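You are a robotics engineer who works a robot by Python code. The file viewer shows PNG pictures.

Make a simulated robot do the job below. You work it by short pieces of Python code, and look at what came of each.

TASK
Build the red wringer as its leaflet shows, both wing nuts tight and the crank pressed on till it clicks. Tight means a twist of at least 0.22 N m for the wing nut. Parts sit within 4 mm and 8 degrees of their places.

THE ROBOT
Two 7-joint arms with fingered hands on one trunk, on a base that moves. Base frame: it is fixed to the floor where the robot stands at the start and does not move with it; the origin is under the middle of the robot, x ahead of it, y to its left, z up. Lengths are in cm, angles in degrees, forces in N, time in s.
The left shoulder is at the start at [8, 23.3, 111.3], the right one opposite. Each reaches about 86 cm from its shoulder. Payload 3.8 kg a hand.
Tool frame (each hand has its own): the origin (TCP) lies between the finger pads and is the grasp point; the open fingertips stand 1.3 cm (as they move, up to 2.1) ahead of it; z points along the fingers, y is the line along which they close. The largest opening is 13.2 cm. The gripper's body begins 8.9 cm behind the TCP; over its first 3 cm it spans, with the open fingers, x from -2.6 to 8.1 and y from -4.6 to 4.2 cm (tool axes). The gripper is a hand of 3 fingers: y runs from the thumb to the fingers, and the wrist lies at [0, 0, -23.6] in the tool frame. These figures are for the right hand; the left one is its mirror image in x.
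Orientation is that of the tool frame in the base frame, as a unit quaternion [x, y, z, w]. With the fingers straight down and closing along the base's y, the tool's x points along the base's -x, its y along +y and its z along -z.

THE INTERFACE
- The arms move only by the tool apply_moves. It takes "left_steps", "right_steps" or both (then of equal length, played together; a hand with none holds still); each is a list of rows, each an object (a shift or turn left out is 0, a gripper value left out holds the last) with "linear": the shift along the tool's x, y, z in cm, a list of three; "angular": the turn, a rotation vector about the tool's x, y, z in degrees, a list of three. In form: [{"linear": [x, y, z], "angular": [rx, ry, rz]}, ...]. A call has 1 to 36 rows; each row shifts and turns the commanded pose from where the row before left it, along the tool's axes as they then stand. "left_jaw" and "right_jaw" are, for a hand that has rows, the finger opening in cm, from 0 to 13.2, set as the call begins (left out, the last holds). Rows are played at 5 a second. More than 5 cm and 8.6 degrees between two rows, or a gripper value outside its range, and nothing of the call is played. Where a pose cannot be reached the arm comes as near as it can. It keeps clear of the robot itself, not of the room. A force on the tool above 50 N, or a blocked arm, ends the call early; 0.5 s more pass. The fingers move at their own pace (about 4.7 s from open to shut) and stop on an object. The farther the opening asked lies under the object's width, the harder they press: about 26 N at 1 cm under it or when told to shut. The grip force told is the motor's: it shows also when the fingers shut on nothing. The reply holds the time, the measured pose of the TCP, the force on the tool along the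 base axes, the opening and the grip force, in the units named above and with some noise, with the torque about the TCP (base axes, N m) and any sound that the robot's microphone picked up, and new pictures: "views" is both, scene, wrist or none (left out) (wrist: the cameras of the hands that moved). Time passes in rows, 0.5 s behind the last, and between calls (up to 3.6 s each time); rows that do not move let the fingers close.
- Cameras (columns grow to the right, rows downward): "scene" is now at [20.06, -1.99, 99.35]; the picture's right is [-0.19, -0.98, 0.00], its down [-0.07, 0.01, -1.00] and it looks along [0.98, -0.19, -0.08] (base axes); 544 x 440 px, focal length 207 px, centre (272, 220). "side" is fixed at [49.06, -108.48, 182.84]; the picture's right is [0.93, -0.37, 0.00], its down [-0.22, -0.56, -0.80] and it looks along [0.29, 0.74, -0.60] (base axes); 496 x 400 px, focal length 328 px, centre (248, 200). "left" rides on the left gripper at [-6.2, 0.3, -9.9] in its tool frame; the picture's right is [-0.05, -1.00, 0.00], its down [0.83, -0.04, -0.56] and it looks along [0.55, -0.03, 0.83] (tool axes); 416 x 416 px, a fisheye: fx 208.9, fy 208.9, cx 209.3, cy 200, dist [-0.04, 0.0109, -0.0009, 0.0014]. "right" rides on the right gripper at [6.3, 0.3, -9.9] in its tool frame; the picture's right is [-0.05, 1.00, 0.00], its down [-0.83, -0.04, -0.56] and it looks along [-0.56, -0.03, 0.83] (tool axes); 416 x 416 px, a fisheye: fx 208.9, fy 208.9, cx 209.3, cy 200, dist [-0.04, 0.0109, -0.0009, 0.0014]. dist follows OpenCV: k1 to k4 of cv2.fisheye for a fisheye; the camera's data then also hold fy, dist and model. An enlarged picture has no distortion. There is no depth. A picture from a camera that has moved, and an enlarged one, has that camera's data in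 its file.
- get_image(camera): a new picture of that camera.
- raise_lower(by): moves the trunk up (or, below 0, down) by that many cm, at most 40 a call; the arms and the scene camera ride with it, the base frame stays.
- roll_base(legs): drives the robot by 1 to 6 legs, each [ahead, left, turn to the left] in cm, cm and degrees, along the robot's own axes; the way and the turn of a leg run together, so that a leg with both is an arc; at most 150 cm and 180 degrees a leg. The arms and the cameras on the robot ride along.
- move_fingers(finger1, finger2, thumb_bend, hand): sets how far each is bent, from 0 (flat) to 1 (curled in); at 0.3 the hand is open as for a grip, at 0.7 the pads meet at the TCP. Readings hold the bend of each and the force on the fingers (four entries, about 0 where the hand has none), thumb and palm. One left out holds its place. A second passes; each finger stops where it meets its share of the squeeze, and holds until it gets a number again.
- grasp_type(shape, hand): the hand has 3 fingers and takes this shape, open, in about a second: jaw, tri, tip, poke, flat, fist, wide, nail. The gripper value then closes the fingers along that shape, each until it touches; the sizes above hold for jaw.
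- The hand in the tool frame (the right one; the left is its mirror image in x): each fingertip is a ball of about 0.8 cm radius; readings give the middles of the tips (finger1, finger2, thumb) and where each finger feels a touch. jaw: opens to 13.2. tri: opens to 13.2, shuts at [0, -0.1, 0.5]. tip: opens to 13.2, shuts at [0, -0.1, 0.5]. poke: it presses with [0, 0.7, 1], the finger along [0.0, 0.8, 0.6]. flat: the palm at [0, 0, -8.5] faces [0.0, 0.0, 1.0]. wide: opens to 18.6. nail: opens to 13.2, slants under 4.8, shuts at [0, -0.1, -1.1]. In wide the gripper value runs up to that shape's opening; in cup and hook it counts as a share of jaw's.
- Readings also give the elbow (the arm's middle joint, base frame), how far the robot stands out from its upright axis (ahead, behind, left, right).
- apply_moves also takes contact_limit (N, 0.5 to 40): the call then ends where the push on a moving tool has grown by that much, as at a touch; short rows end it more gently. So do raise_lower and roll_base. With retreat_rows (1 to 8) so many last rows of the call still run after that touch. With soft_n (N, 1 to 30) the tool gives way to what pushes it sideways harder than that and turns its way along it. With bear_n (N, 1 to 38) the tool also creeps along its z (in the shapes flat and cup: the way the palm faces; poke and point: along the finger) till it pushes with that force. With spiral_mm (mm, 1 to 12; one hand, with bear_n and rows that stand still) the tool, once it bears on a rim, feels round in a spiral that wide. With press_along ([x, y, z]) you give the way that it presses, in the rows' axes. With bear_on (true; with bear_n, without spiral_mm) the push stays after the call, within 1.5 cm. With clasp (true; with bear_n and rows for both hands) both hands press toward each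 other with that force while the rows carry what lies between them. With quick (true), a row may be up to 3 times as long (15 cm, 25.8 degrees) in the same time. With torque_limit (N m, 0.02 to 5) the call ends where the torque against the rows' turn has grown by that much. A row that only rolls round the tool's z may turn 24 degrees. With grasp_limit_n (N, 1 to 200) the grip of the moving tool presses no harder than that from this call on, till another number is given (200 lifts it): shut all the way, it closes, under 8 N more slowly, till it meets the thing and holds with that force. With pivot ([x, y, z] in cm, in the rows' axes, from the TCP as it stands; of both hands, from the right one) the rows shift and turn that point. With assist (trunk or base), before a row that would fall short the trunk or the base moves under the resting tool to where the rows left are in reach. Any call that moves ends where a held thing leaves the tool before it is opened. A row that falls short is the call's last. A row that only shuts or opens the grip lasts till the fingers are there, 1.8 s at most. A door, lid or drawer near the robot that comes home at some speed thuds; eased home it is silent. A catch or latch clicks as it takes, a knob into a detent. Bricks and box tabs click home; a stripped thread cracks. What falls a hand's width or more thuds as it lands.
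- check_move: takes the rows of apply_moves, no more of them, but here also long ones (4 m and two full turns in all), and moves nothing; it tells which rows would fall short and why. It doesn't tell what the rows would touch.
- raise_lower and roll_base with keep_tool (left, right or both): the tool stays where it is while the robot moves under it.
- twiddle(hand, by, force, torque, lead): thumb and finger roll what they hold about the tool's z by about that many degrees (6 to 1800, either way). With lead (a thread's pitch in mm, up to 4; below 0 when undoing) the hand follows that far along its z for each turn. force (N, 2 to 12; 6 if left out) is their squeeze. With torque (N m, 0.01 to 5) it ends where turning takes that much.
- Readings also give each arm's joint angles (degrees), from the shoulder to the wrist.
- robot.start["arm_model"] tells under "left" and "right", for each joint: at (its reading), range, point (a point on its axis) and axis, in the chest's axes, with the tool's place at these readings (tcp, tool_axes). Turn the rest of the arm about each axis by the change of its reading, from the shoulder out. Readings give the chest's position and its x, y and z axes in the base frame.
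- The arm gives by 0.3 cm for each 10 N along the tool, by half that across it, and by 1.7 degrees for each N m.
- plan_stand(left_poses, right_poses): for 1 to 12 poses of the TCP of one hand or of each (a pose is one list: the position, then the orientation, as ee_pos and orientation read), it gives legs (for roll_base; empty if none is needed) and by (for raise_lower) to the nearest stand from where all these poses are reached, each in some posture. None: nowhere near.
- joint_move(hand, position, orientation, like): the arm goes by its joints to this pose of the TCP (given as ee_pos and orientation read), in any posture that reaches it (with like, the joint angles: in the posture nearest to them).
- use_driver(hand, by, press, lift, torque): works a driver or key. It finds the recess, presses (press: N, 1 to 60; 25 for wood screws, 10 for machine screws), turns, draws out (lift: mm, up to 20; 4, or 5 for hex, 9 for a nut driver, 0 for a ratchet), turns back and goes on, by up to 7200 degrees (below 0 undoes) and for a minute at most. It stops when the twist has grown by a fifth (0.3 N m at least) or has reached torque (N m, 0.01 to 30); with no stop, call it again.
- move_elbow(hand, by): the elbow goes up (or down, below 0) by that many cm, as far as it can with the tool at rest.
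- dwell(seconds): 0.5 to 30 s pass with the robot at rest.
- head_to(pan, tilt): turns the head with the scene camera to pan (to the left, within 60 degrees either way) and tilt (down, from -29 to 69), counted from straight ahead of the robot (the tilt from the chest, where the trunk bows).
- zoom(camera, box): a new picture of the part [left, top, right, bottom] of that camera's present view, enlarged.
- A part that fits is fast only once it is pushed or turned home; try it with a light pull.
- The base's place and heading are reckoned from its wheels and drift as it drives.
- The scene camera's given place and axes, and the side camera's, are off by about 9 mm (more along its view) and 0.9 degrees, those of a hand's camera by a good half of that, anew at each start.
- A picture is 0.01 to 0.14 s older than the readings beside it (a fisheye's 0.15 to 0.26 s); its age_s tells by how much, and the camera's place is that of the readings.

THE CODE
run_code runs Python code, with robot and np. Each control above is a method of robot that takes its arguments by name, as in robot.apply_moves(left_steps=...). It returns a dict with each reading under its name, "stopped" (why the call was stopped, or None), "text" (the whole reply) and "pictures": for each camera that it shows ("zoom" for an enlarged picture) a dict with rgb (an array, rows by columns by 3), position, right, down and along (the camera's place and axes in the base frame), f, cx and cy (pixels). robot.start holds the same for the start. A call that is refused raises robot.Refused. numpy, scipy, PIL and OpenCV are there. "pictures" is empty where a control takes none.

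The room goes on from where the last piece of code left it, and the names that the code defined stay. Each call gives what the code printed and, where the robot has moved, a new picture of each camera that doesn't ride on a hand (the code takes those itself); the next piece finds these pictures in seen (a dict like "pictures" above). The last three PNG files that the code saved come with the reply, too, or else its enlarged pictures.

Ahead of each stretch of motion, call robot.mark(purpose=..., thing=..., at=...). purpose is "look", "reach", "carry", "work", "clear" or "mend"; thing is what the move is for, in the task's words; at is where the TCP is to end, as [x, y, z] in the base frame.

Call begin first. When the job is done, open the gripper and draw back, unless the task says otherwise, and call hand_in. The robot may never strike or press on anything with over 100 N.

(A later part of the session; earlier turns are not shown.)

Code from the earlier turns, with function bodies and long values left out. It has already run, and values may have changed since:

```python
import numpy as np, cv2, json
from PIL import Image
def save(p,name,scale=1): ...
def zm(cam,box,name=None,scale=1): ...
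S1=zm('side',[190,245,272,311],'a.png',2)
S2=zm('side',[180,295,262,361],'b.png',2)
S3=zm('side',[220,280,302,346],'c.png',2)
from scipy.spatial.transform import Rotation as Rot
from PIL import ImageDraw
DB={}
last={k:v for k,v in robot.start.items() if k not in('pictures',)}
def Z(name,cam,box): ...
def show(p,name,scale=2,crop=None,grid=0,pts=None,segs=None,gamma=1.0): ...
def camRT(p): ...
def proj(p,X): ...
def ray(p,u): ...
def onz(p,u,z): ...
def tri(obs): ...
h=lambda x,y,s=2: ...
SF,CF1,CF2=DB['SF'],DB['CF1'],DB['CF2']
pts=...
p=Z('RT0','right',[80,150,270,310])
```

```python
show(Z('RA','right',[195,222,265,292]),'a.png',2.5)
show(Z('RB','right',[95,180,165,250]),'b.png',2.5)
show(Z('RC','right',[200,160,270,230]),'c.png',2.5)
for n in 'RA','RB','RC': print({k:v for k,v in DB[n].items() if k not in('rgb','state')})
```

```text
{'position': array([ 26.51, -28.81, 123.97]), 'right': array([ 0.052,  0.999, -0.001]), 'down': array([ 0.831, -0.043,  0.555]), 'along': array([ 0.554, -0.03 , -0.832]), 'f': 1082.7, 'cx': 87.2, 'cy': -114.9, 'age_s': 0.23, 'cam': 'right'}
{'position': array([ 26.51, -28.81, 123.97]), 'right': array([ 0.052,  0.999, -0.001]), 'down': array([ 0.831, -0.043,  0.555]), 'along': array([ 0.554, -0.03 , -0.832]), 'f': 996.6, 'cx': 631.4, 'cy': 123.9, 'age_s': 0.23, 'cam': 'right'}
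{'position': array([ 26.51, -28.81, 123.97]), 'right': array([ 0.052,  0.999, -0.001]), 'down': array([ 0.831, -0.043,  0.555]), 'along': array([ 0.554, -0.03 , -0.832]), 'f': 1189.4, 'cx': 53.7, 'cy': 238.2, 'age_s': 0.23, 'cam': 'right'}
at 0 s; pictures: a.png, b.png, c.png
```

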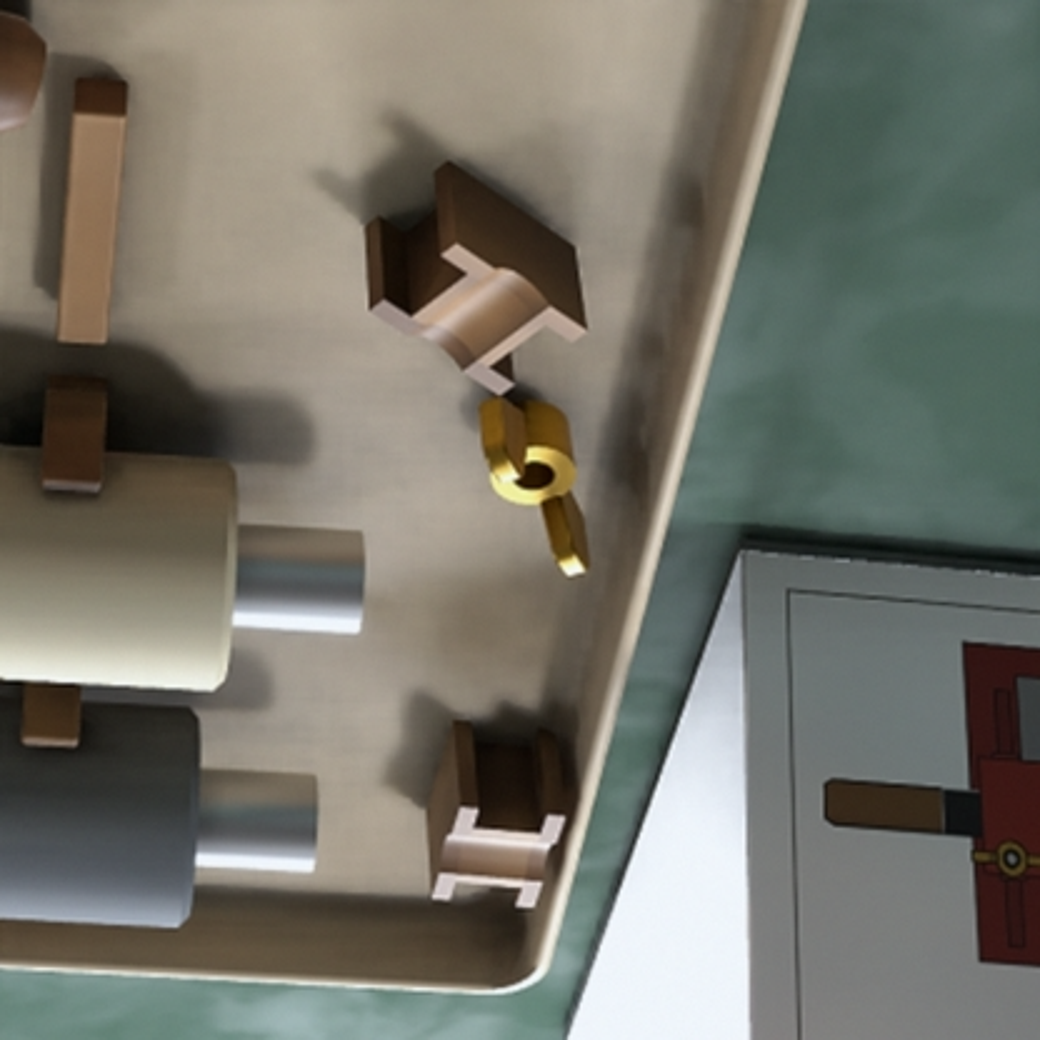

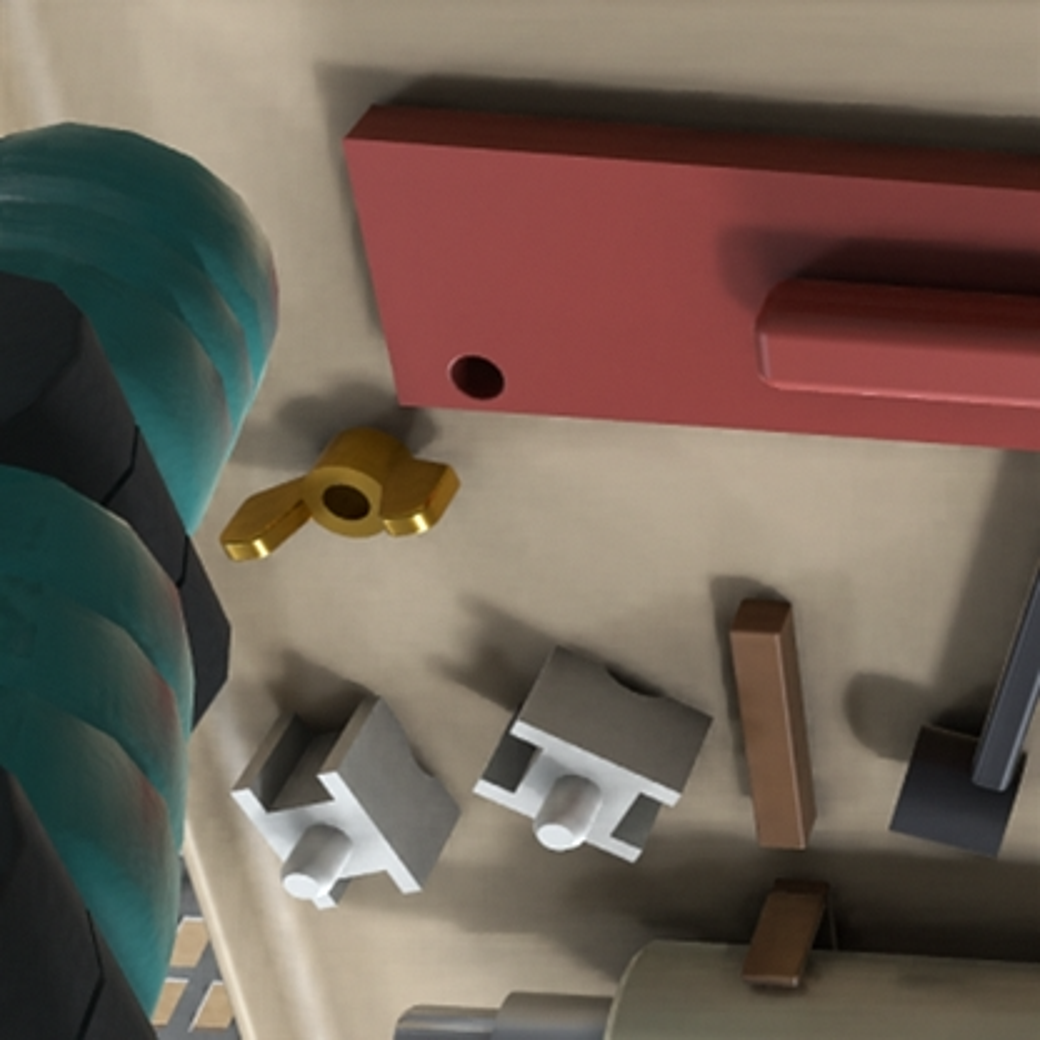

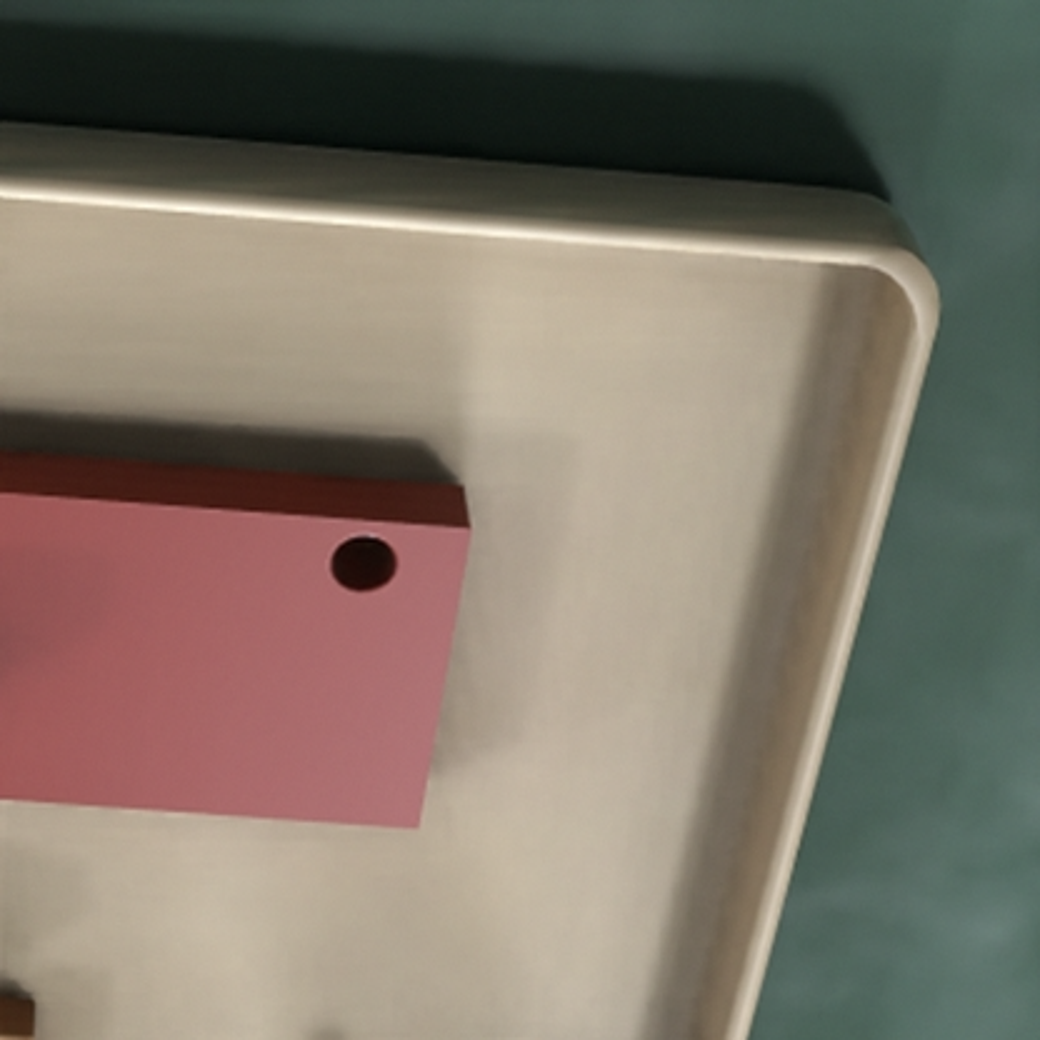

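```python
show(Z('SB','side',[140,272,230,352]),'a.png',2)
show(Z('SH','side',[60,190,165,275]),'b.png',2)
show(Z('LA','left',[120,40,400,240]),'c.png',2.5)
```

```text
at 0 s; pictures: a.png, b.png, c.png
```

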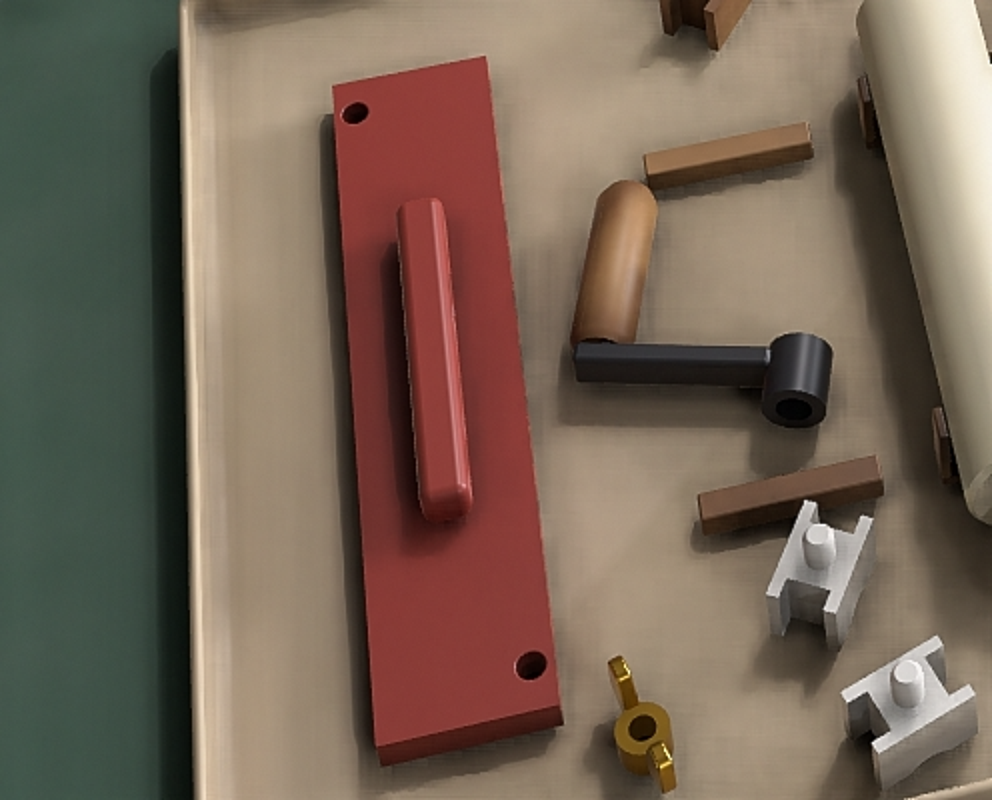

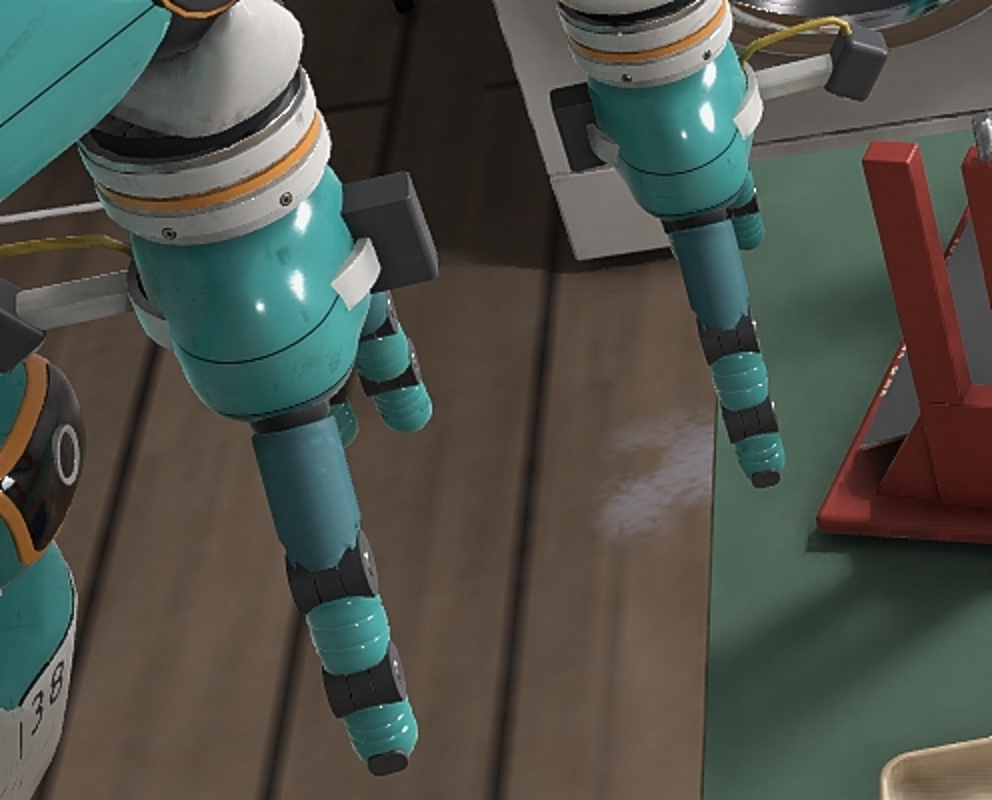

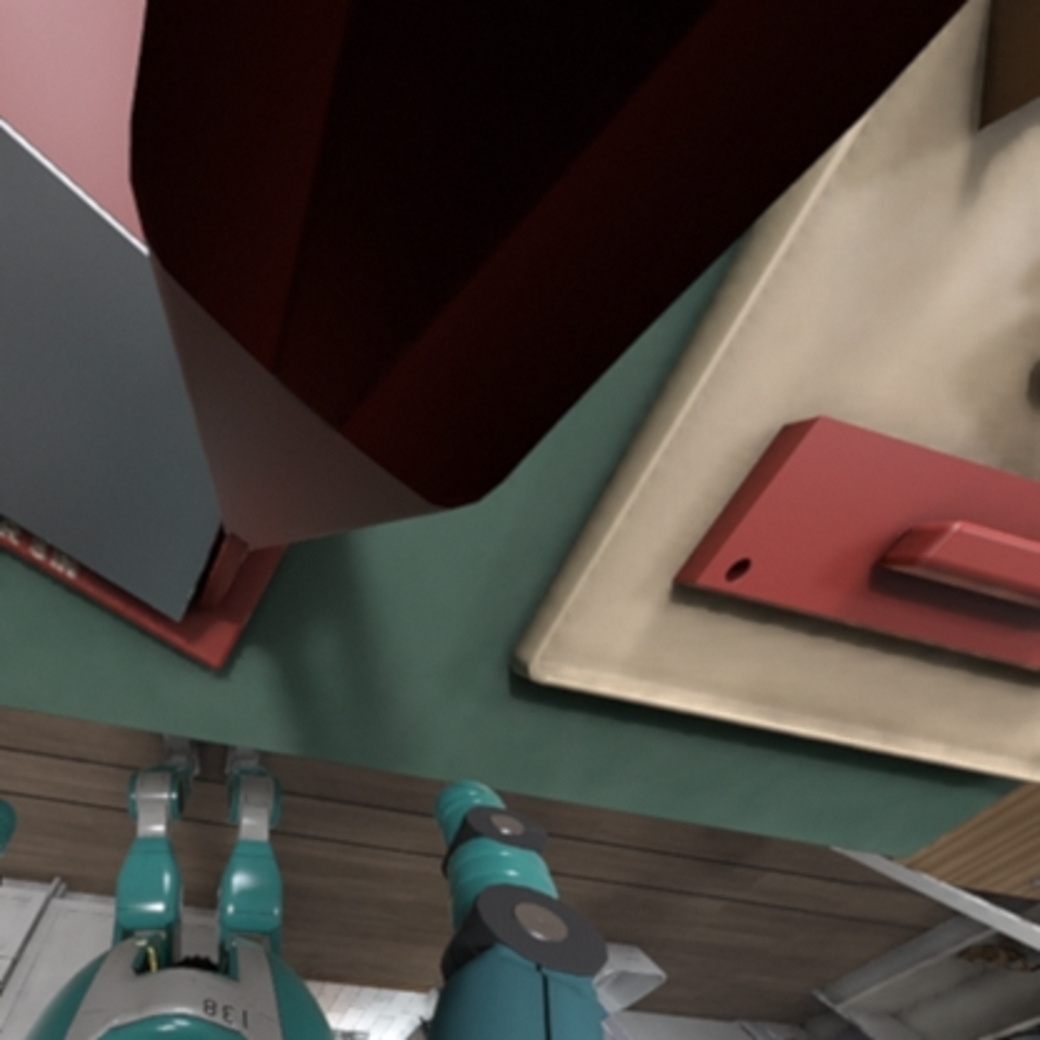

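```python
from scipy.optimize import least_squares
CAL={c:np.zeros(6) for c in('side','scene','left','right')}
def rawRT(p):
    if '_R' not in p:
        R=np.array([p['right'],p['down'],p['along']],float).T
        U,_,Vt=np.linalg.svd(R); p['_R']=U@Vt
    return p['_R'],np.array(p['position'],float)
def camRT(p):
    R,t=rawRT(p); c=CAL[p['cam']]
    return R@Rot.from_rotvec(np.radians(c[:3])).as_matrix(), t+R@c[3:]
OBS={}
def ob(pic,s,**kw):
    for k,v in kw.items(): OBS.setdefault(k,{})[pic]=(v[0]/s,v[1]/s)
ob('SF',2,Lst=(410,16),Lbk=(505,57),Rst=(345,332),Rfr=(253,363),plateR=(223,661),leafBR=(920,812))
ob('CF1',2,Lst=(559,17),Lbk=(675,108))
ob('CF2',2,Rst=(572,48),Rfr=(525,79),plateR=(427,711))
ob('LA',2.5,plateR=(180,620),holeL=(738,570),barBL=(822,417))
del OBS['leafBR']
ob('SB',2,holeL=(355,113),holeR=(531,665),barFL=(332,86),barBL=(486,56),barFR=(375,745),barBR=(560,704))
ob('RC',2.5,holeL=(364,563),barFL=(470,527),barBL=(419,828))
ob('RB',2.5,holeR=(477,377),barFR=(345,139),barBR=(399,404),nut2=(346,501),w1peg=(555,834),w2peg=(303,883),w1a=(519,720),w1b=(680,795),w1c=(635,862),w1d=(474,791),w2a=(335,770),w2b=(421,889),w2d=(232,793))
ob('S2',2,nut2=(238,601),w1peg=(450,367),w2peg=(557,532),w1a=(388,440),w1b=(435,327),w1c=(516,349),w1d=(472,464),w2a=(478,560),w2b=(596,491),w2d=(522,634))
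ob('CT1',2,holeL=(719,533),barFL=(666,546),barBL=(532,467),nut1=(219,344),b1a=(400,361),b1b=(271,348))
ob('CT2',2,holeR=(623,460),barFR=(913,519),w1peg=(287,313),w2peg=(388,300))
ob('RA',2.5,nut1=(533,476),b1a=(455,243),b1b=(587,330),b1c=(502,395),b1d=(370,311),b2a=(461,808),b2b=(565,815),b2c=(534,907),b2d=(431,899))
ob('S1',2,nut1=(356,235),b1a=(136,321),b1b=(190,243),b1c=(257,263),b1d=(205,343),b2a=(646,155),b2b=(637,115),b2c=(738,99),b2d=(752,150))
OBS['b2a']['S1']=(648/2,165/2)
def tool2w(st,hand,v): return np.array(st[hand+'_ee_pos'])+Rot.from_quat(st[hand+'_orientation']).apply(v)
KNOWN={'lthumb':tool2w(last,'left',last['left_fingertips'][2]),'rthumb':tool2w(last,'right',last['right_fingertips'][2]),
 'lf2':tool2w(last,'left',last['left_fingertips'][1]),'rf2':tool2w(last,'right',last['right_fingertips'][1])}
ob('CF2',2,lthumb=(835,368),lf2=(153,368))
ob('SH',2,lthumb=(762,459),rthumb=(385,735),rf2=(406,408))
ob('LA',2.5,lthumb=(470,812))
def BA(verbose=True,sig={}):
    names=[k for k in OBS if len(OBS[k])>=2 and k not in KNOWN]
    cams=list(CAL)
    X0=[tri([(DB[p],u) for p,u in OBS[k].items()])[0] for k in names]
    x0=np.concatenate([np.concatenate([CAL[c] for c in cams]),np.ravel(X0)])
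    def f(x,rep=False):
        for i,c in enumerate(cams): CAL[c]=x[6*i:6*i+6]
        P=dict(zip(names,x[6*len(cams):].reshape(-1,3))); P.update(KNOWN)
        res=[]
        for k in P:
            for pn,u in OBS.get(k,{}).items():
                p=DB[pn]; e=proj(p,P[k])-u
                d=np.linalg.norm(P[k]-p['position']); s=np.hypot(0.7,(0.12 if k in KNOWN else 0.02)*p['f']/d)
                res+=list(e/s)
                if rep and np.linalg.norm(e/s)>2: print('  ',k,pn,e)
        for c in cams:
            s=1 if c in('side','scene') else .55
            res+=list(CAL[c][:3]/(0.6*s))+list(CAL[c][3:]/(0.7*s))
        for grp in LEVEL:
            z=np.array([P[k][2] for k in grp]); res+=list((z-z.mean())/0.03)
        return (np.array(res),P) if rep else np.array(res)
    s=least_squares(f,x0,loss='soft_l1'); r,P=f(s.x,True)
    cov=np.linalg.inv(s.jac.T@s.jac)
    for i,c in enumerate(cams): print(c,CAL[c],np.sqrt(np.diag(cov))[6*i:6*i+6])
    return P
LEVEL=[['holeL','holeR','barFL','barBL','barFR','barBR'],['Lst','Rst'],['Lbk','Rfr'],['nut1','nut2'],['b1a','b1b','b1c','b1d','b2a','b2b','b2c','b2d'],['w1a','w1b','w1c','w1d','w2a','w2b','w2d']]
P=BA()
for k,v in P.items(): print(k,v)
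D=lambda a,b:np.linalg.norm(P[a]-P[b])
print(D('holeL','holeR'),D('Lst','Rst'),D('barFL','barFR'),D('barFL','barBL'),D('b1a','b1b'),D('b1b','b1c'),D('w1a','w1b'),D('w1b','w1c'))
```

```text
Rst SF [-0.164 -1.733]
side [ 0.131 -0.275  0.274 -0.262 -0.136 -0.295] [0.128 0.19  0.195 0.464 0.318 0.53 ]
scene [-0.346  0.414 -0.276 -0.189  0.729  0.721] [0.176 0.217 0.075 0.126 0.112 0.117]
left [-0.053 -0.038  0.209  0.176 -0.331  0.645] [0.309 0.273 0.263 0.117 0.128 0.154]
right [ 0.075 -0.038 -0.188  0.096  0.251 -0.305] [0.141 0.203 0.183 0.177 0.139 0.151]
Lst [ 61.984  16.147 108.724]
Lbk [ 65.67   14.28  106.728]
Rst [ 55.069  -6.144 108.707]
Rfr [ 51.453  -4.289 106.704]
plateR [47.515 -1.319 89.202]
holeL [ 50.509 -26.661  87.658]
barBL [ 55.493 -25.846  87.662]
holeR [ 51.441 -49.997  87.661]
barFL [ 49.978 -25.091  87.653]
barFR [ 46.424 -50.779  87.659]
barBR [ 51.961 -51.593  87.657]
nut2 [ 54.123 -53.263  87.67 ]
w1peg [ 60.764 -50.392  89.825]
w2peg [ 61.877 -55.748  89.859]
w1a [ 58.825 -51.007  88.644]
w1b [ 60.925 -48.366  88.656]
w1c [ 62.728 -49.759  88.649]
w1d [ 60.647 -52.447  88.642]
w2a [ 59.98  -55.013  88.642]
w2b [ 63.351 -54.35   88.639]
w2d [ 60.436 -57.255  88.645]
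nut1 [ 69.567 -24.67   87.663]
b1a [ 62.034 -26.304  88.661]
b1b [ 64.437 -23.833  88.633]
b1c [ 66.139 -25.409  88.634]
b1d [ 63.758 -27.881  88.634]
b2a [ 78.959 -26.185  88.65 ]
b2b [ 79.396 -23.949  88.629]
b2c [ 82.713 -24.562  88.642]
b2d [ 82.283 -26.849  88.651]
lthumb [ 43.89 -11.02  98.42]
rthumb [ 32.884 -36.671 113.855]
lf2 [42.72  3.79 98.25]
rf2 [ 34.154 -21.803 113.743]
23.353842920789155 23.339244825871152 25.93344064110809 5.56675265395175 3.4465397914787483 2.319845521350061 3.3745453074540324 2.278277754510402
at 0 s; pictures: none, as the robot has not moved
```

```python
def box(c,s,T=None,col=(0,255,0)):
    c=np.array(c,float); s=np.array(s,float)/2; out=[]
    for ax in range(3):
        o=[i for i in range(3) if i!=ax]
        for a in(-1,1):
            for b in(-1,1):
                p=np.zeros(3);p[o[0]]=a;p[o[1]]=b;q=p.copy();p[ax]=-1;q[ax]=1
                A,B=c+p*s,c+q*s
                out.append((T(A),T(B),col) if T else (A,B,col))
    return out
def circ(c,r,ax=2,T=None,col=(0,255,0),n=24):
    o=[i for i in range(3) if i!=ax]; ps=[]
    for a in np.linspace(0,2*np.pi,n+1):
        p=np.array(c,float); p[o[0]]+=r*np.cos(a); p[o[1]]+=r*np.sin(a); ps.append(T(p) if T else p)
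    return [(ps[i],ps[i+1],col) for i in range(n)]
def Tz(x,y,z,yaw):
    R=Rot.from_euler('z',yaw,degrees=True).as_matrix(); t=np.array([x,y,z]); return lambda p:R@np.array(p,float)+t
def frame_segs(F,su=2.05,sv=11.5,pw=1.9,pt=1.5,dep=13):
    T=Tz(*F); s=[]
    for a in(-1,1):
        for b in(-1,1): s+=box([a*su,b*sv,-dep/2],[pw,pt,dep],T)
        s+=circ([a*su,-a*sv,2],.3,2,T)
    return s
F=[58.55,5.0,106.7,-27.2]
show(DB['SF'],'a.png',2,segs=frame_segs(F))
show(DB['CF1'],'b.png',2,segs=frame_segs(F),gamma=.7)
S1,S2,S3=DB['S1'],DB['S2'],DB['S3']
print('springs',tri([(S3,h(667,213)),(DB['RT0'],h(508,737,2.5))]),tri([(S3,h(773,543)),(DB['RT0'],h(351,726,2.5))]))
print(onz(S3,h(663,281),86.65),onz(S3,h(767,610),86.65))
side0=dict(robot.start['pictures']['side']);side0['cam']='side'
print('table',[onz(side0,u,86.2) for u in[(137,205),(133,384),(318,339),(262,200)]])
print('leaflet BR',tri([(S1,h(430,128)),(DB['RA'],h(741,550,2.5))]),'TR',tri([(side0,(264,198.5)),(DB['CF2'],h(752,153))]),'back',onz(S1,h(988,42),86.3))
print('rim', tri([(S1,h(851,81)),(DB['RA'],h(531,980,2.5))]))
for u in[(0,230),(400,155),(700,98)]: print(onz(S1,h(*u),88.2))
for u in[(800,0),(660,550),(560,920)]: print(onz(DB['RA'],h(*u,2.5),88.2))
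```

```text
springs (array([ 82.273, -47.465,  89.294]), [0.04745381862474861, 0.04745381862473167]) (array([ 80.417, -57.788,  89.347]), [0.02752079126969915, 0.02752079126968444])
[ 82.155 -47.744  86.65 ] [ 80.323 -58.     86.65 ]
table [array([44.441, 27.773, 86.2  ]), array([ 33.708, -56.712,  86.2  ]), array([ 89.22 , -64.461,  86.2  ]), array([102.01 ,   8.645,  86.2  ])]
leaflet BR (array([ 73.514, -20.094,  86.485]), [0.041886178343098504, 0.041886178343089456]) TR (array([ 88.613, -22.545, 112.45 ]), [0.005508432812246694, 0.005508432812219139]) back [ 92.403 -23.219  86.3  ]
rim (array([ 86.755, -24.521,  87.902]), [0.02921640545091905, 0.029216405450928695])
[ 59.076 -20.664  88.2  ]
[ 71.825 -22.372  88.2  ]
[ 81.729 -23.667  88.2  ]
[ 56.99  -20.314  88.2  ]
[ 71.263 -22.146  88.2  ]
[ 83.948 -23.908  88.2  ]
at 0 s; pictures: a.png, b.png
```

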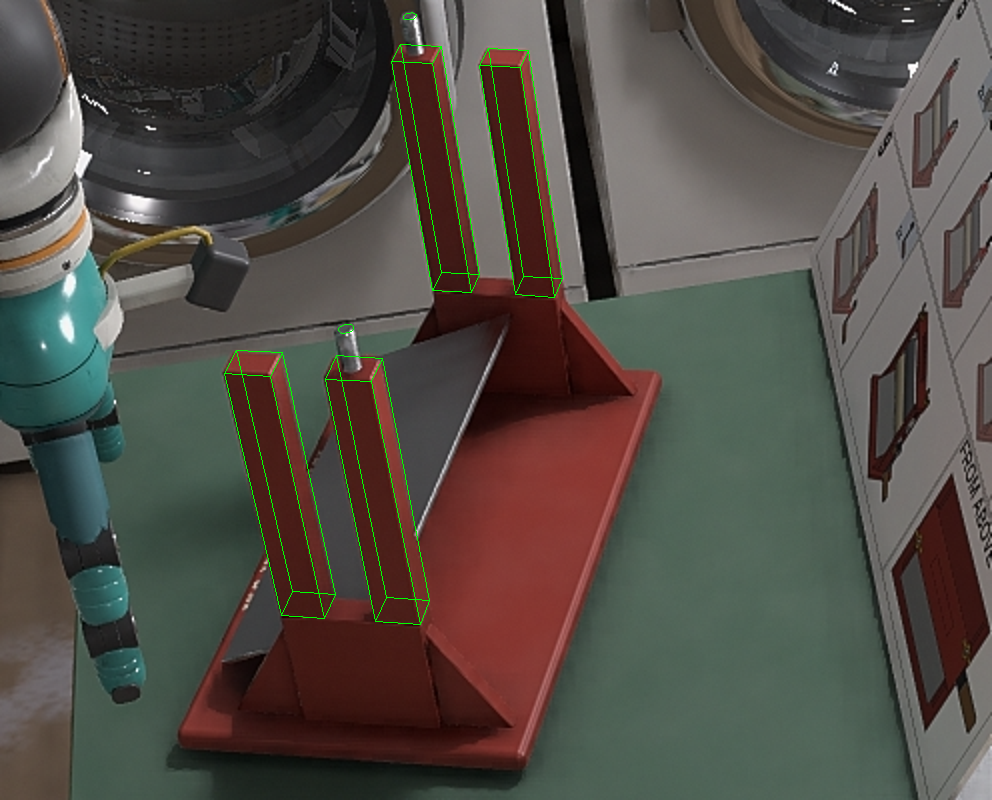

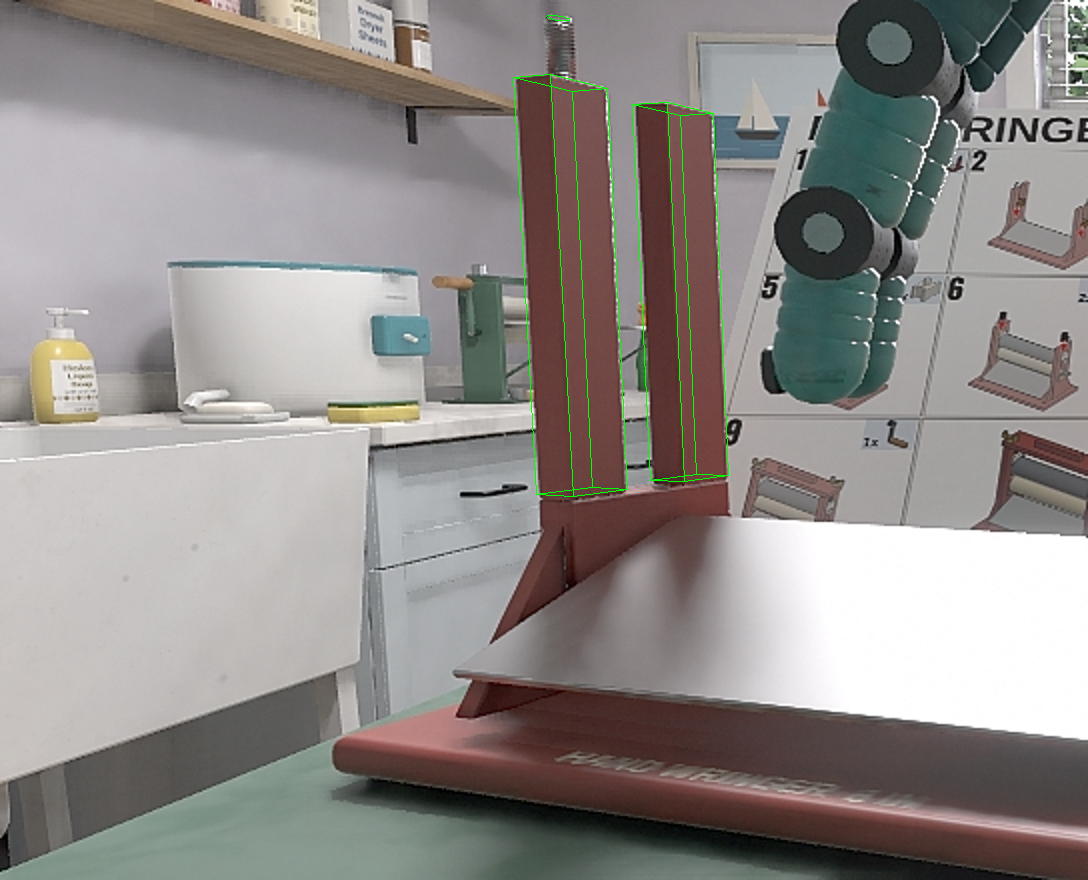

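```python
RA,RB,RT0,CT1,CT2=[DB[n] for n in('RA','RB','RT0','CT1','CT2')]
gL=tri([(RA,h(318,823,2.5)),(CT1,h(233,250))]); cL=tri([(RA,h(364,583,2.5)),(CT1,h(309,288))])
gR=tri([(S3,h(546,520)),(RT0,h(372,676,2.5))]); cR=tri([(S3,h(267,654)),(CT2,h(244,296)),(RT0,h(319,590,2.5))])
print(gL,gR,cL,cR,sep='\n')
FZ=86.65
def block_segs(T,peg=False,col=(0,255,0),L=3.4,W=2.3,l=2.05,w=1.62,H=2.0):
    pts=[(-L/2,-W/2),(L/2,-W/2),(L/2,-w/2),(l/2,-w/2),(l/2,w/2),(L/2,w/2),(L/2,W/2),(-L/2,W/2),(-L/2,w/2),(-l/2,w/2),(-l/2,-w/2),(-L/2,-w/2)]
    s=[]
    for i,p in enumerate(pts):
        q=pts[(i+1)%12]
        for z in(0,H): s.append((T([*p,z]),T([*q,z]),col))
        s.append((T([*p,0]),T([*p,H]),col))
    if peg: s+=circ([0,0,3.2],.4,2,T,col)+circ([0,0,2],.5,2,T,col)
    return s
def roller_segs(T,long=False,R=2.1,Lb=10.3,Ls=12.8,rs=.9,col=(0,255,0)):
    s=[]
    for b in(-1,1):
        s+=circ([0,b*Lb,0],R,1,T,col)+circ([0,b*Lb,0],rs,1,T,col)+circ([0,b*Ls,0],rs,1,T,col)
    if long: s+=circ([0,-Ls-2.2,0],.6,1,T,col)
    return s
B1=[64.09,-25.86,FZ,46]; B2=[80.84,-25.39,FZ,-10.8]
def yawof(a,b): d=a-b; return np.degrees(np.arctan2(d[1],d[0]))-90
print(yawof(gL[0],gR[0]),yawof(cL[0],cR[0]),np.linalg.norm(gL[0]-gR[0]),np.linalg.norm(cL[0]-cR[0]))
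G=[*(gL[0]+gR[0])/2,yawof(gL[0],gR[0])]; dv=(cL[0]-cR[0]);dv/=np.linalg.norm(dv); C=[*(cL[0]-12.8*dv),yawof(cL[0],cR[0])]
print(G,C)
segs=block_segs(Tz(*B1))+block_segs(Tz(*B2))+roller_segs(Tz(*G))+roller_segs(Tz(*C),True)
show(S1,'a.png',2,segs=segs); show(S3,'b.png',2,segs=segs)
show(Z('CT3','scene',[292,225,382,298]),'c.png',2)
```

```text
(array([ 78.695, -29.335,  89.062]), [0.05938790754829253, 0.0593879075482843])
(array([ 75.223, -54.915,  89.25 ]), [0.02707894939757453, 0.02707894939759094])
(array([ 70.801, -28.196,  89.092]), [0.07146817451258118, 0.07146817451259047])
(array([ 66.99 , -55.787,  89.205]), [0.1415206391675157, 0.1316336807074454, 0.009935374737675036])
-7.731055808987151 -7.863839224825725 25.8147122068591 27.85338627270415
[np.float64(76.9592050370967), np.float64(-42.12499851904189), np.float64(89.15616874213558), np.float64(-7.731055808987151)] [np.float64(69.04941325401776), np.float64(-40.875396971153904), np.float64(89.14373068842755), np.float64(-7.863839224825725)]
at 0 s; pictures: a.png, b.png, c.png
```

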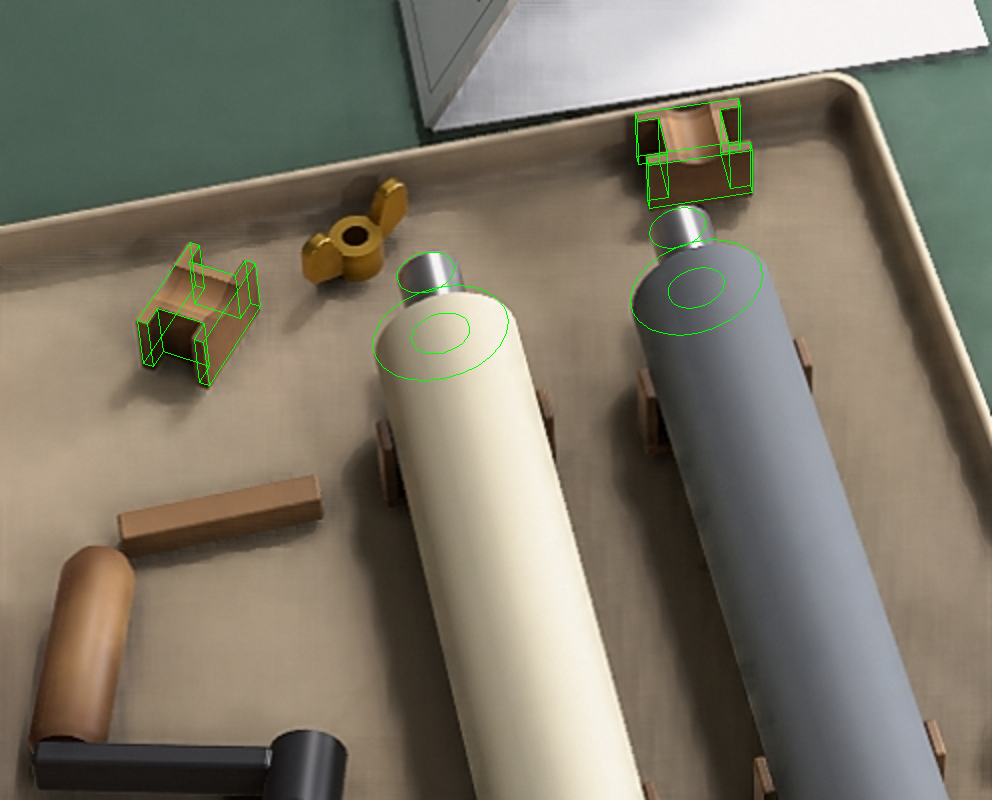

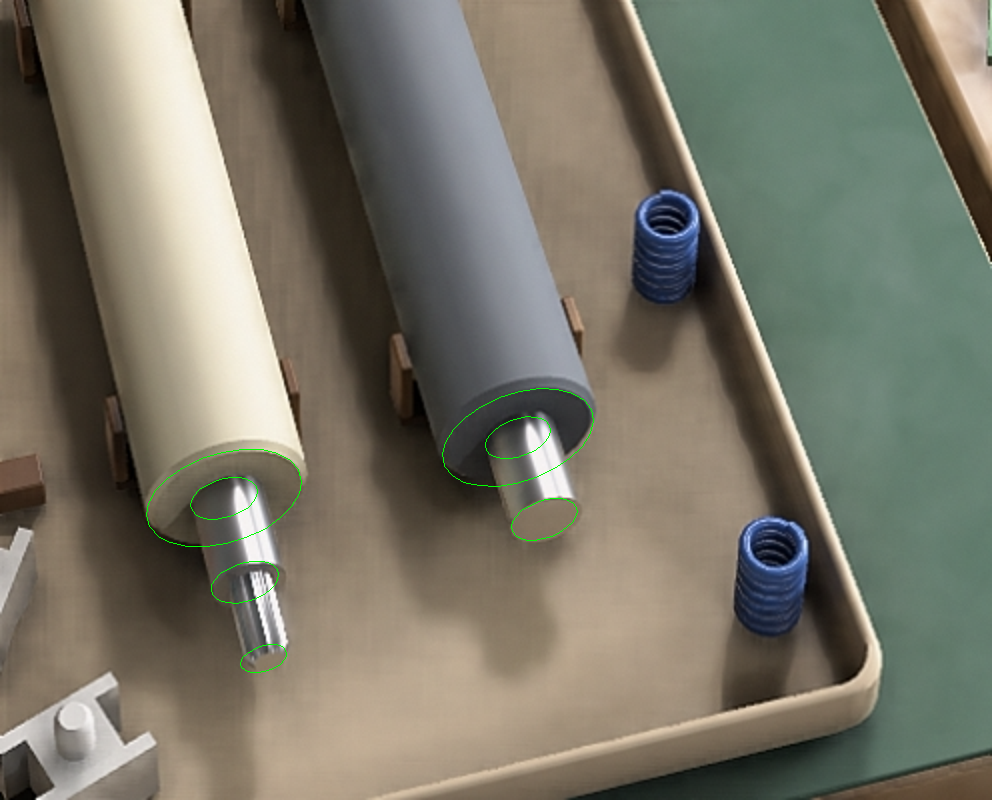

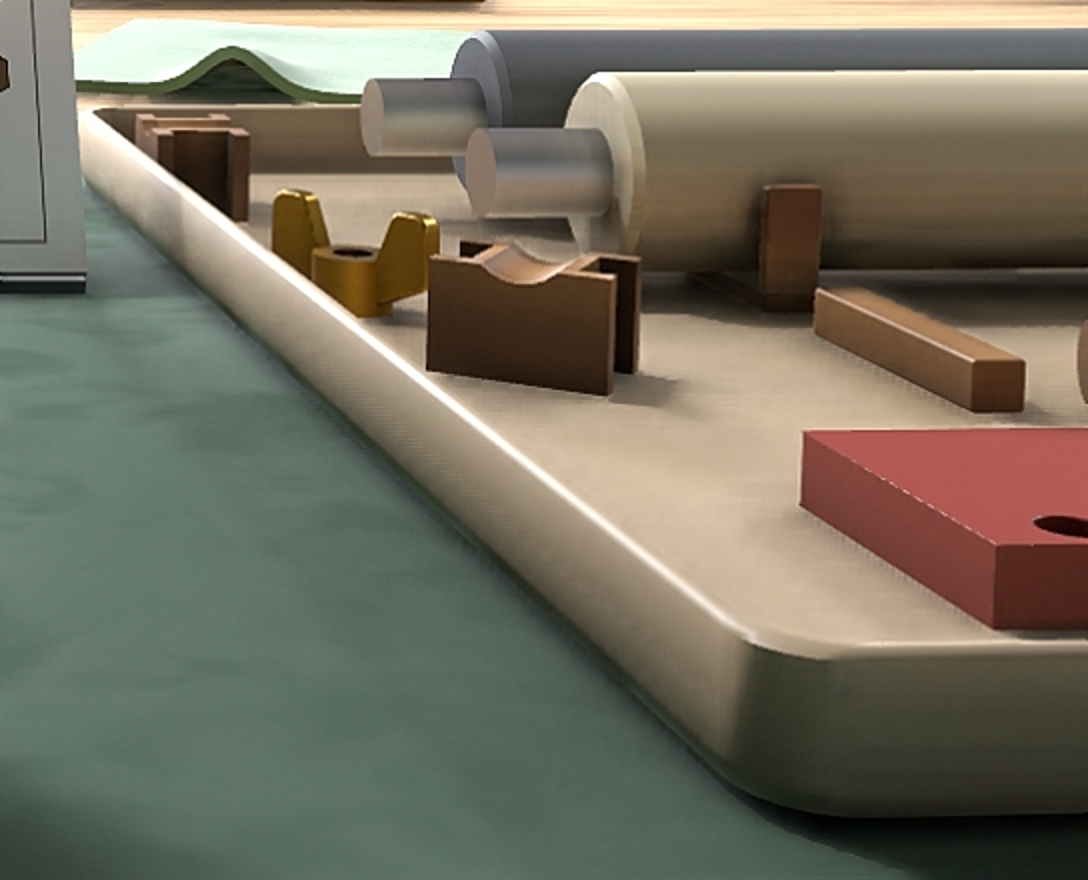

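```python
CT3=DB['CT3']
def plane(p,u1,u2):
    t,d1=ray(p,u1);_,d2=ray(p,u2);n=np.cross(d1,d2);n/=np.linalg.norm(n);return t,n
def onplane(p,u,pl):
    t,d=ray(p,u); return t+d*np.dot(pl[0]-t,pl[1])/np.dot(d,pl[1])
pl=plane(CT3,h(100,112),h(757,633))   # inner top edge of the left rim
for u in[(790,0),(655,540),(548,920)]: print(onplane(RA,h(*u,2.5),pl))
for u in[(0,236),(400,160),(780,85)]: print(onplane(S1,h(*u),pl))
pl2=plane(CT3,h(87,180),h(725,783))  # outer bottom edge
for u in[(808,0),(672,540)]: print('bottom',onplane(RA,h(*u,2.5),pl2))
AM=robot.start['arm_model']
def fk(hand,q,full=False):
    m=AM[hand]; R=np.eye(3); t=np.zeros(3); pts=[]
    for i in range(7):
        a=np.array(m['axis'][i]);p=np.array(m['point'][i]); pts.append(R@p+t)
        Ri=Rot.from_rotvec(a/np.linalg.norm(a)*np.radians(q[i]-m['at'][i])).as_matrix()
        t=t+R@(p-Ri@p); R=R@Ri
    A=np.array(m['tool_axes']).T
    return (R@np.array(m['tcp'])+t, R@A,pts) if full else (R@np.array(m['tcp'])+t, R@A)
CR=np.array(last['chest axes']).T; CP=np.array(last['chest position'])
p,R=fk('right',last['right_joint angles']); print(CP+CR@p,CR@R)
def ori(yaw,tilt=0,roll=0):
    # yaw: heading of the tool's -x; tilt>0: fingers lean along that heading; roll>0: fingers lean to its left
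    return Rot.from_euler('z',yaw,degrees=True)*Rot.from_euler('x',roll,degrees=True)*Rot.from_euler('y',180-tilt,degrees=True)
print(ori(0,30).as_matrix(), ori(0,0,10).as_matrix())
poses=[((64.1,-25.9,89),ori(46,37)),((80.8,-25.4,89.7),ori(-11,0,6)),((63.8,15.2,110),ori(-27,37)),((63.8,15.2,96),ori(-27,37)),((53.3,-5.2,111),ori(-27)),((77,-42,89.5),ori(82)),((58.5,5,110),ori(63)),((82.2,-47.6,90.2),ori(-8)),((80.3,-57.9,90.2),ori(-8)),((62,16.1,112),ori(-27)),((51,-38.3,89.5),ori(82)),((54.1,-53.3,88.5),ori(90))]
r=robot.plan_stand(right_poses=[[*p,*[float(x) for x in o.as_quat()]] for p,o in poses]); print(r['text'])
```

```text
[ 56.964 -20.491  88.221]
[ 70.738 -22.29   88.375]
[ 83.696 -24.2    88.351]
[ 59.021 -20.871  88.158]
[ 71.748 -22.613  88.238]
[ 84.318 -24.263  88.372]
bottom [ 58.135 -19.856  86.847]
bottom [ 72.42  -21.696  87.019]
[ 32.951 -29.012 114.166] [[-1.    -0.001  0.001]
 [-0.001  1.     0.001]
 [-0.001  0.001 -1.   ]]
[[-0.866  0.     0.5  ]
 [ 0.     1.     0.   ]
 [-0.5    0.    -0.866]] [[-1.     0.     0.   ]
 [ 0.     0.985  0.174]
 [-0.     0.174 -0.985]]
legs: None
by: None
at 0 s; pictures: scene, side
```

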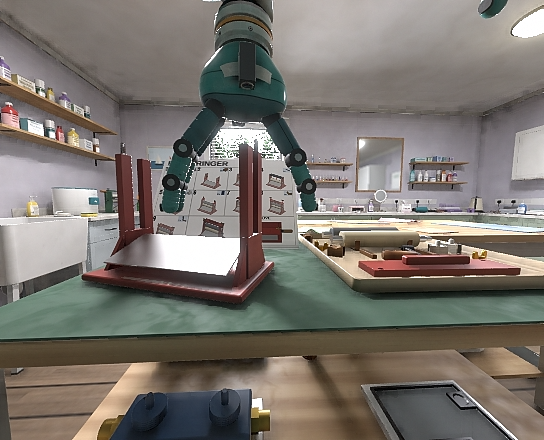

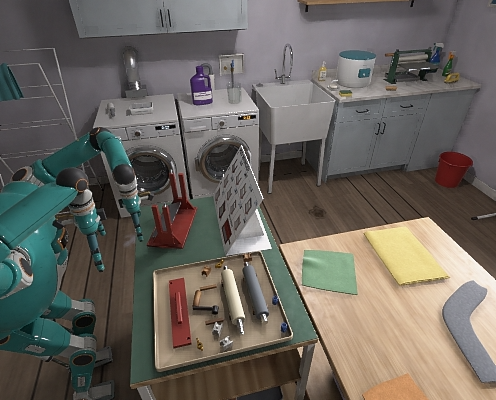

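```python
def chest_for(bx,by,hd,CP0=None,CR0=None):
    Rz=Rot.from_euler('z',hd,degrees=True).as_matrix()
    return np.array([bx,by,0])+Rz@(CP if CP0 is None else CP0), Rz@(CR if CR0 is None else CR0)
def ik(hand,pos,rot,ch,q0=None,w=0.004):
    m=AM[hand]; rg=np.array(m['range']); mid=rg.mean(1); half=(rg[:,1]-rg[:,0])/2
    q0=np.array(m['at'] if q0 is None else q0,float)
    pt=ch[1].T@(np.array(pos)-ch[0]); Rt=ch[1].T@rot.as_matrix()
    def f(q):
        p,R=fk(hand,q)
        return np.concatenate([p-pt,20*Rot.from_matrix(Rt.T@R).as_rotvec(),0.3*((q-mid)/half)**4,0.0005*(q-q0)])
    s=least_squares(f,np.clip(q0,rg[:,0]+1,rg[:,1]-1),bounds=(rg[:,0],rg[:,1]),max_nfev=60)
    p,R,pts=fk(hand,s.x,True)
    return s.x,np.linalg.norm(s.fun[:6]),ch[0]+ch[1]@pts[3]
PO={'b1':((64.1,-25.9,89),ori(46,37)),'Lhi':((63.8,15.2,112),ori(-27,37)),'Llo':((63.8,15.2,96),ori(-27,37)),'b2':((80.8,-25.6,89.5),ori(-11,0,18)),
'Rhi':((53.3,-5.2,111),ori(-27,37)),'Rlo':((53.3,-5.2,96),ori(-27,37)),'grey+':((77,-42,89.5),ori(82,0,-12)),'rollhi+':((58.5,5,112),ori(63,0,-12)),'grey-':((77,-42,89.5),ori(-98,0,12)),'rollhi-':((58.5,5,112),ori(-117,0,12)),
'w1':((60.8,-50.4,89),ori(52)),'w2':((61.9,-55.7,89),ori(11)),'Lv':((63.8,15.2,112),ori(-27)),'Rv':((53.3,-5.2,104),ori(-27)),
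's1':((82.2,-47.6,90.2),ori(-8,30)),'s2':((80.3,-57.9,90.2),ori(-8,30)),'bar':((51,-38.3,89.5),ori(82)),'n2':((54.1,-53.3,88.5),ori(90)),'n1':((69.6,-24.7,88.5),ori(20)),'Lst':((62,16.1,112),ori(60)),'crank':((57,-38,89),ori(-110)),'crank2':((57,-13,97),ori(63))}
for st in[(7,0,20)]:
    ch=chest_for(*st); print(st)
    for k,(p,o) in PO.items():
        q,e,el=ik('right',p,o,ch); print(f'{k:8s}',np.round(q).astype(int),round(e,2),np.round(el))
print([onz(side0,u,3) for u in[(112,355),(115,385)]])
r=robot.check_move(right_steps=[{'linear':[-28,35,2]}]); print(r['text'])
```

```text
(7, 0, 20)
b1       [ 70 126 -74 121 -53  22  60] 0.0 [ 31. -48. 123.]
Lhi      [-33 147  86  96 -82  74 172] 15.69 [ 45. -29. 127.]
Llo      [-53 147  90 100 -90  64 172] 16.95 [ 49. -29. 121.]
b2       [ 99  81 -79  52 -61  79 112] 0.0 [ 50. -37. 113.]
Rhi      [ 20 147  34 116 -56  77 172] 8.42 [ 33. -34. 136.]
Rlo      [  9 147  23 125 -59  54 172] 11.6 [ 37. -33. 134.]
grey+    [ 75  99 -58  70 -81  74  21] 0.0 [ 42. -45. 115.]
rollhi+  [-32 147  90  97 -68  91 106] 5.28 [ 45. -29. 128.]
grey-    [-32 144  -6  61 -10  50 172] 0.01 [ 46. -34. 124.]
rollhi-  [-32 147  90  97 112 -91 106] 5.27 [ 45. -29. 128.]
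w1       [-29  93  49  82 -83  88  45] 0.0 [ 31. -51. 113.]
w2       [-26  96  42  68 -79  87  75] 0.0 [ 32. -51. 114.]
Lv       [-33 147  79  85 -51  70 172] 12.93 [ 46. -29. 127.]
Rv       [  2 147  33 108 -37  72 172] 2.09 [ 38. -32. 134.]
s1       [ 50  99 -34  66 -87  56 107] 0.0 [ 41. -46. 113.]
s2       [ 44  98 -29  47 -75  57  84] 0.0 [ 40. -47. 112.]
bar      [-36  82  63 120 -85  93  43] 0.0 [ 25. -53. 111.]
n2       [-37  80  61  92 -88  92   5] 0.0 [ 24. -53. 111.]
n1       [-37 133  41  83 -58  67 101] 0.0 [ 44. -37. 122.]
Lst      [-38 147  90  93 -62  72 106] 12.18 [ 46. -29. 126.]
crank    [  8 147 -43 105  -6  42 172] 3.19 [ 37. -35. 133.]
crank2   [-21 130  52 111 -62  78  91] 0.0 [ 42. -38. 125.]
[array([11.476,  8.234,  3.   ]), array([11.966, -9.239,  3.   ])]
right hand would fall short: row 1 (row 1: joint 2 at its end (1 is at the shoulder); short by 29.8 cm and 0.0 degrees; no clear posture reaches the last pose from here; it does with the base 30.0 cm ahead and 0.0 to the left; it does with the tool turned by [21.0, -21.0, 0.0] degrees about the base axes; with assist the robot looks for a place from which the rows are in reach)
right fingertips at the last pose, as now bent (base frame): [[59.7, 13.3, 111.7], [62.1, 13.3, 111.7], [60.9, -1.6, 111.8]]
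at 0 s; pictures: scene, side
```

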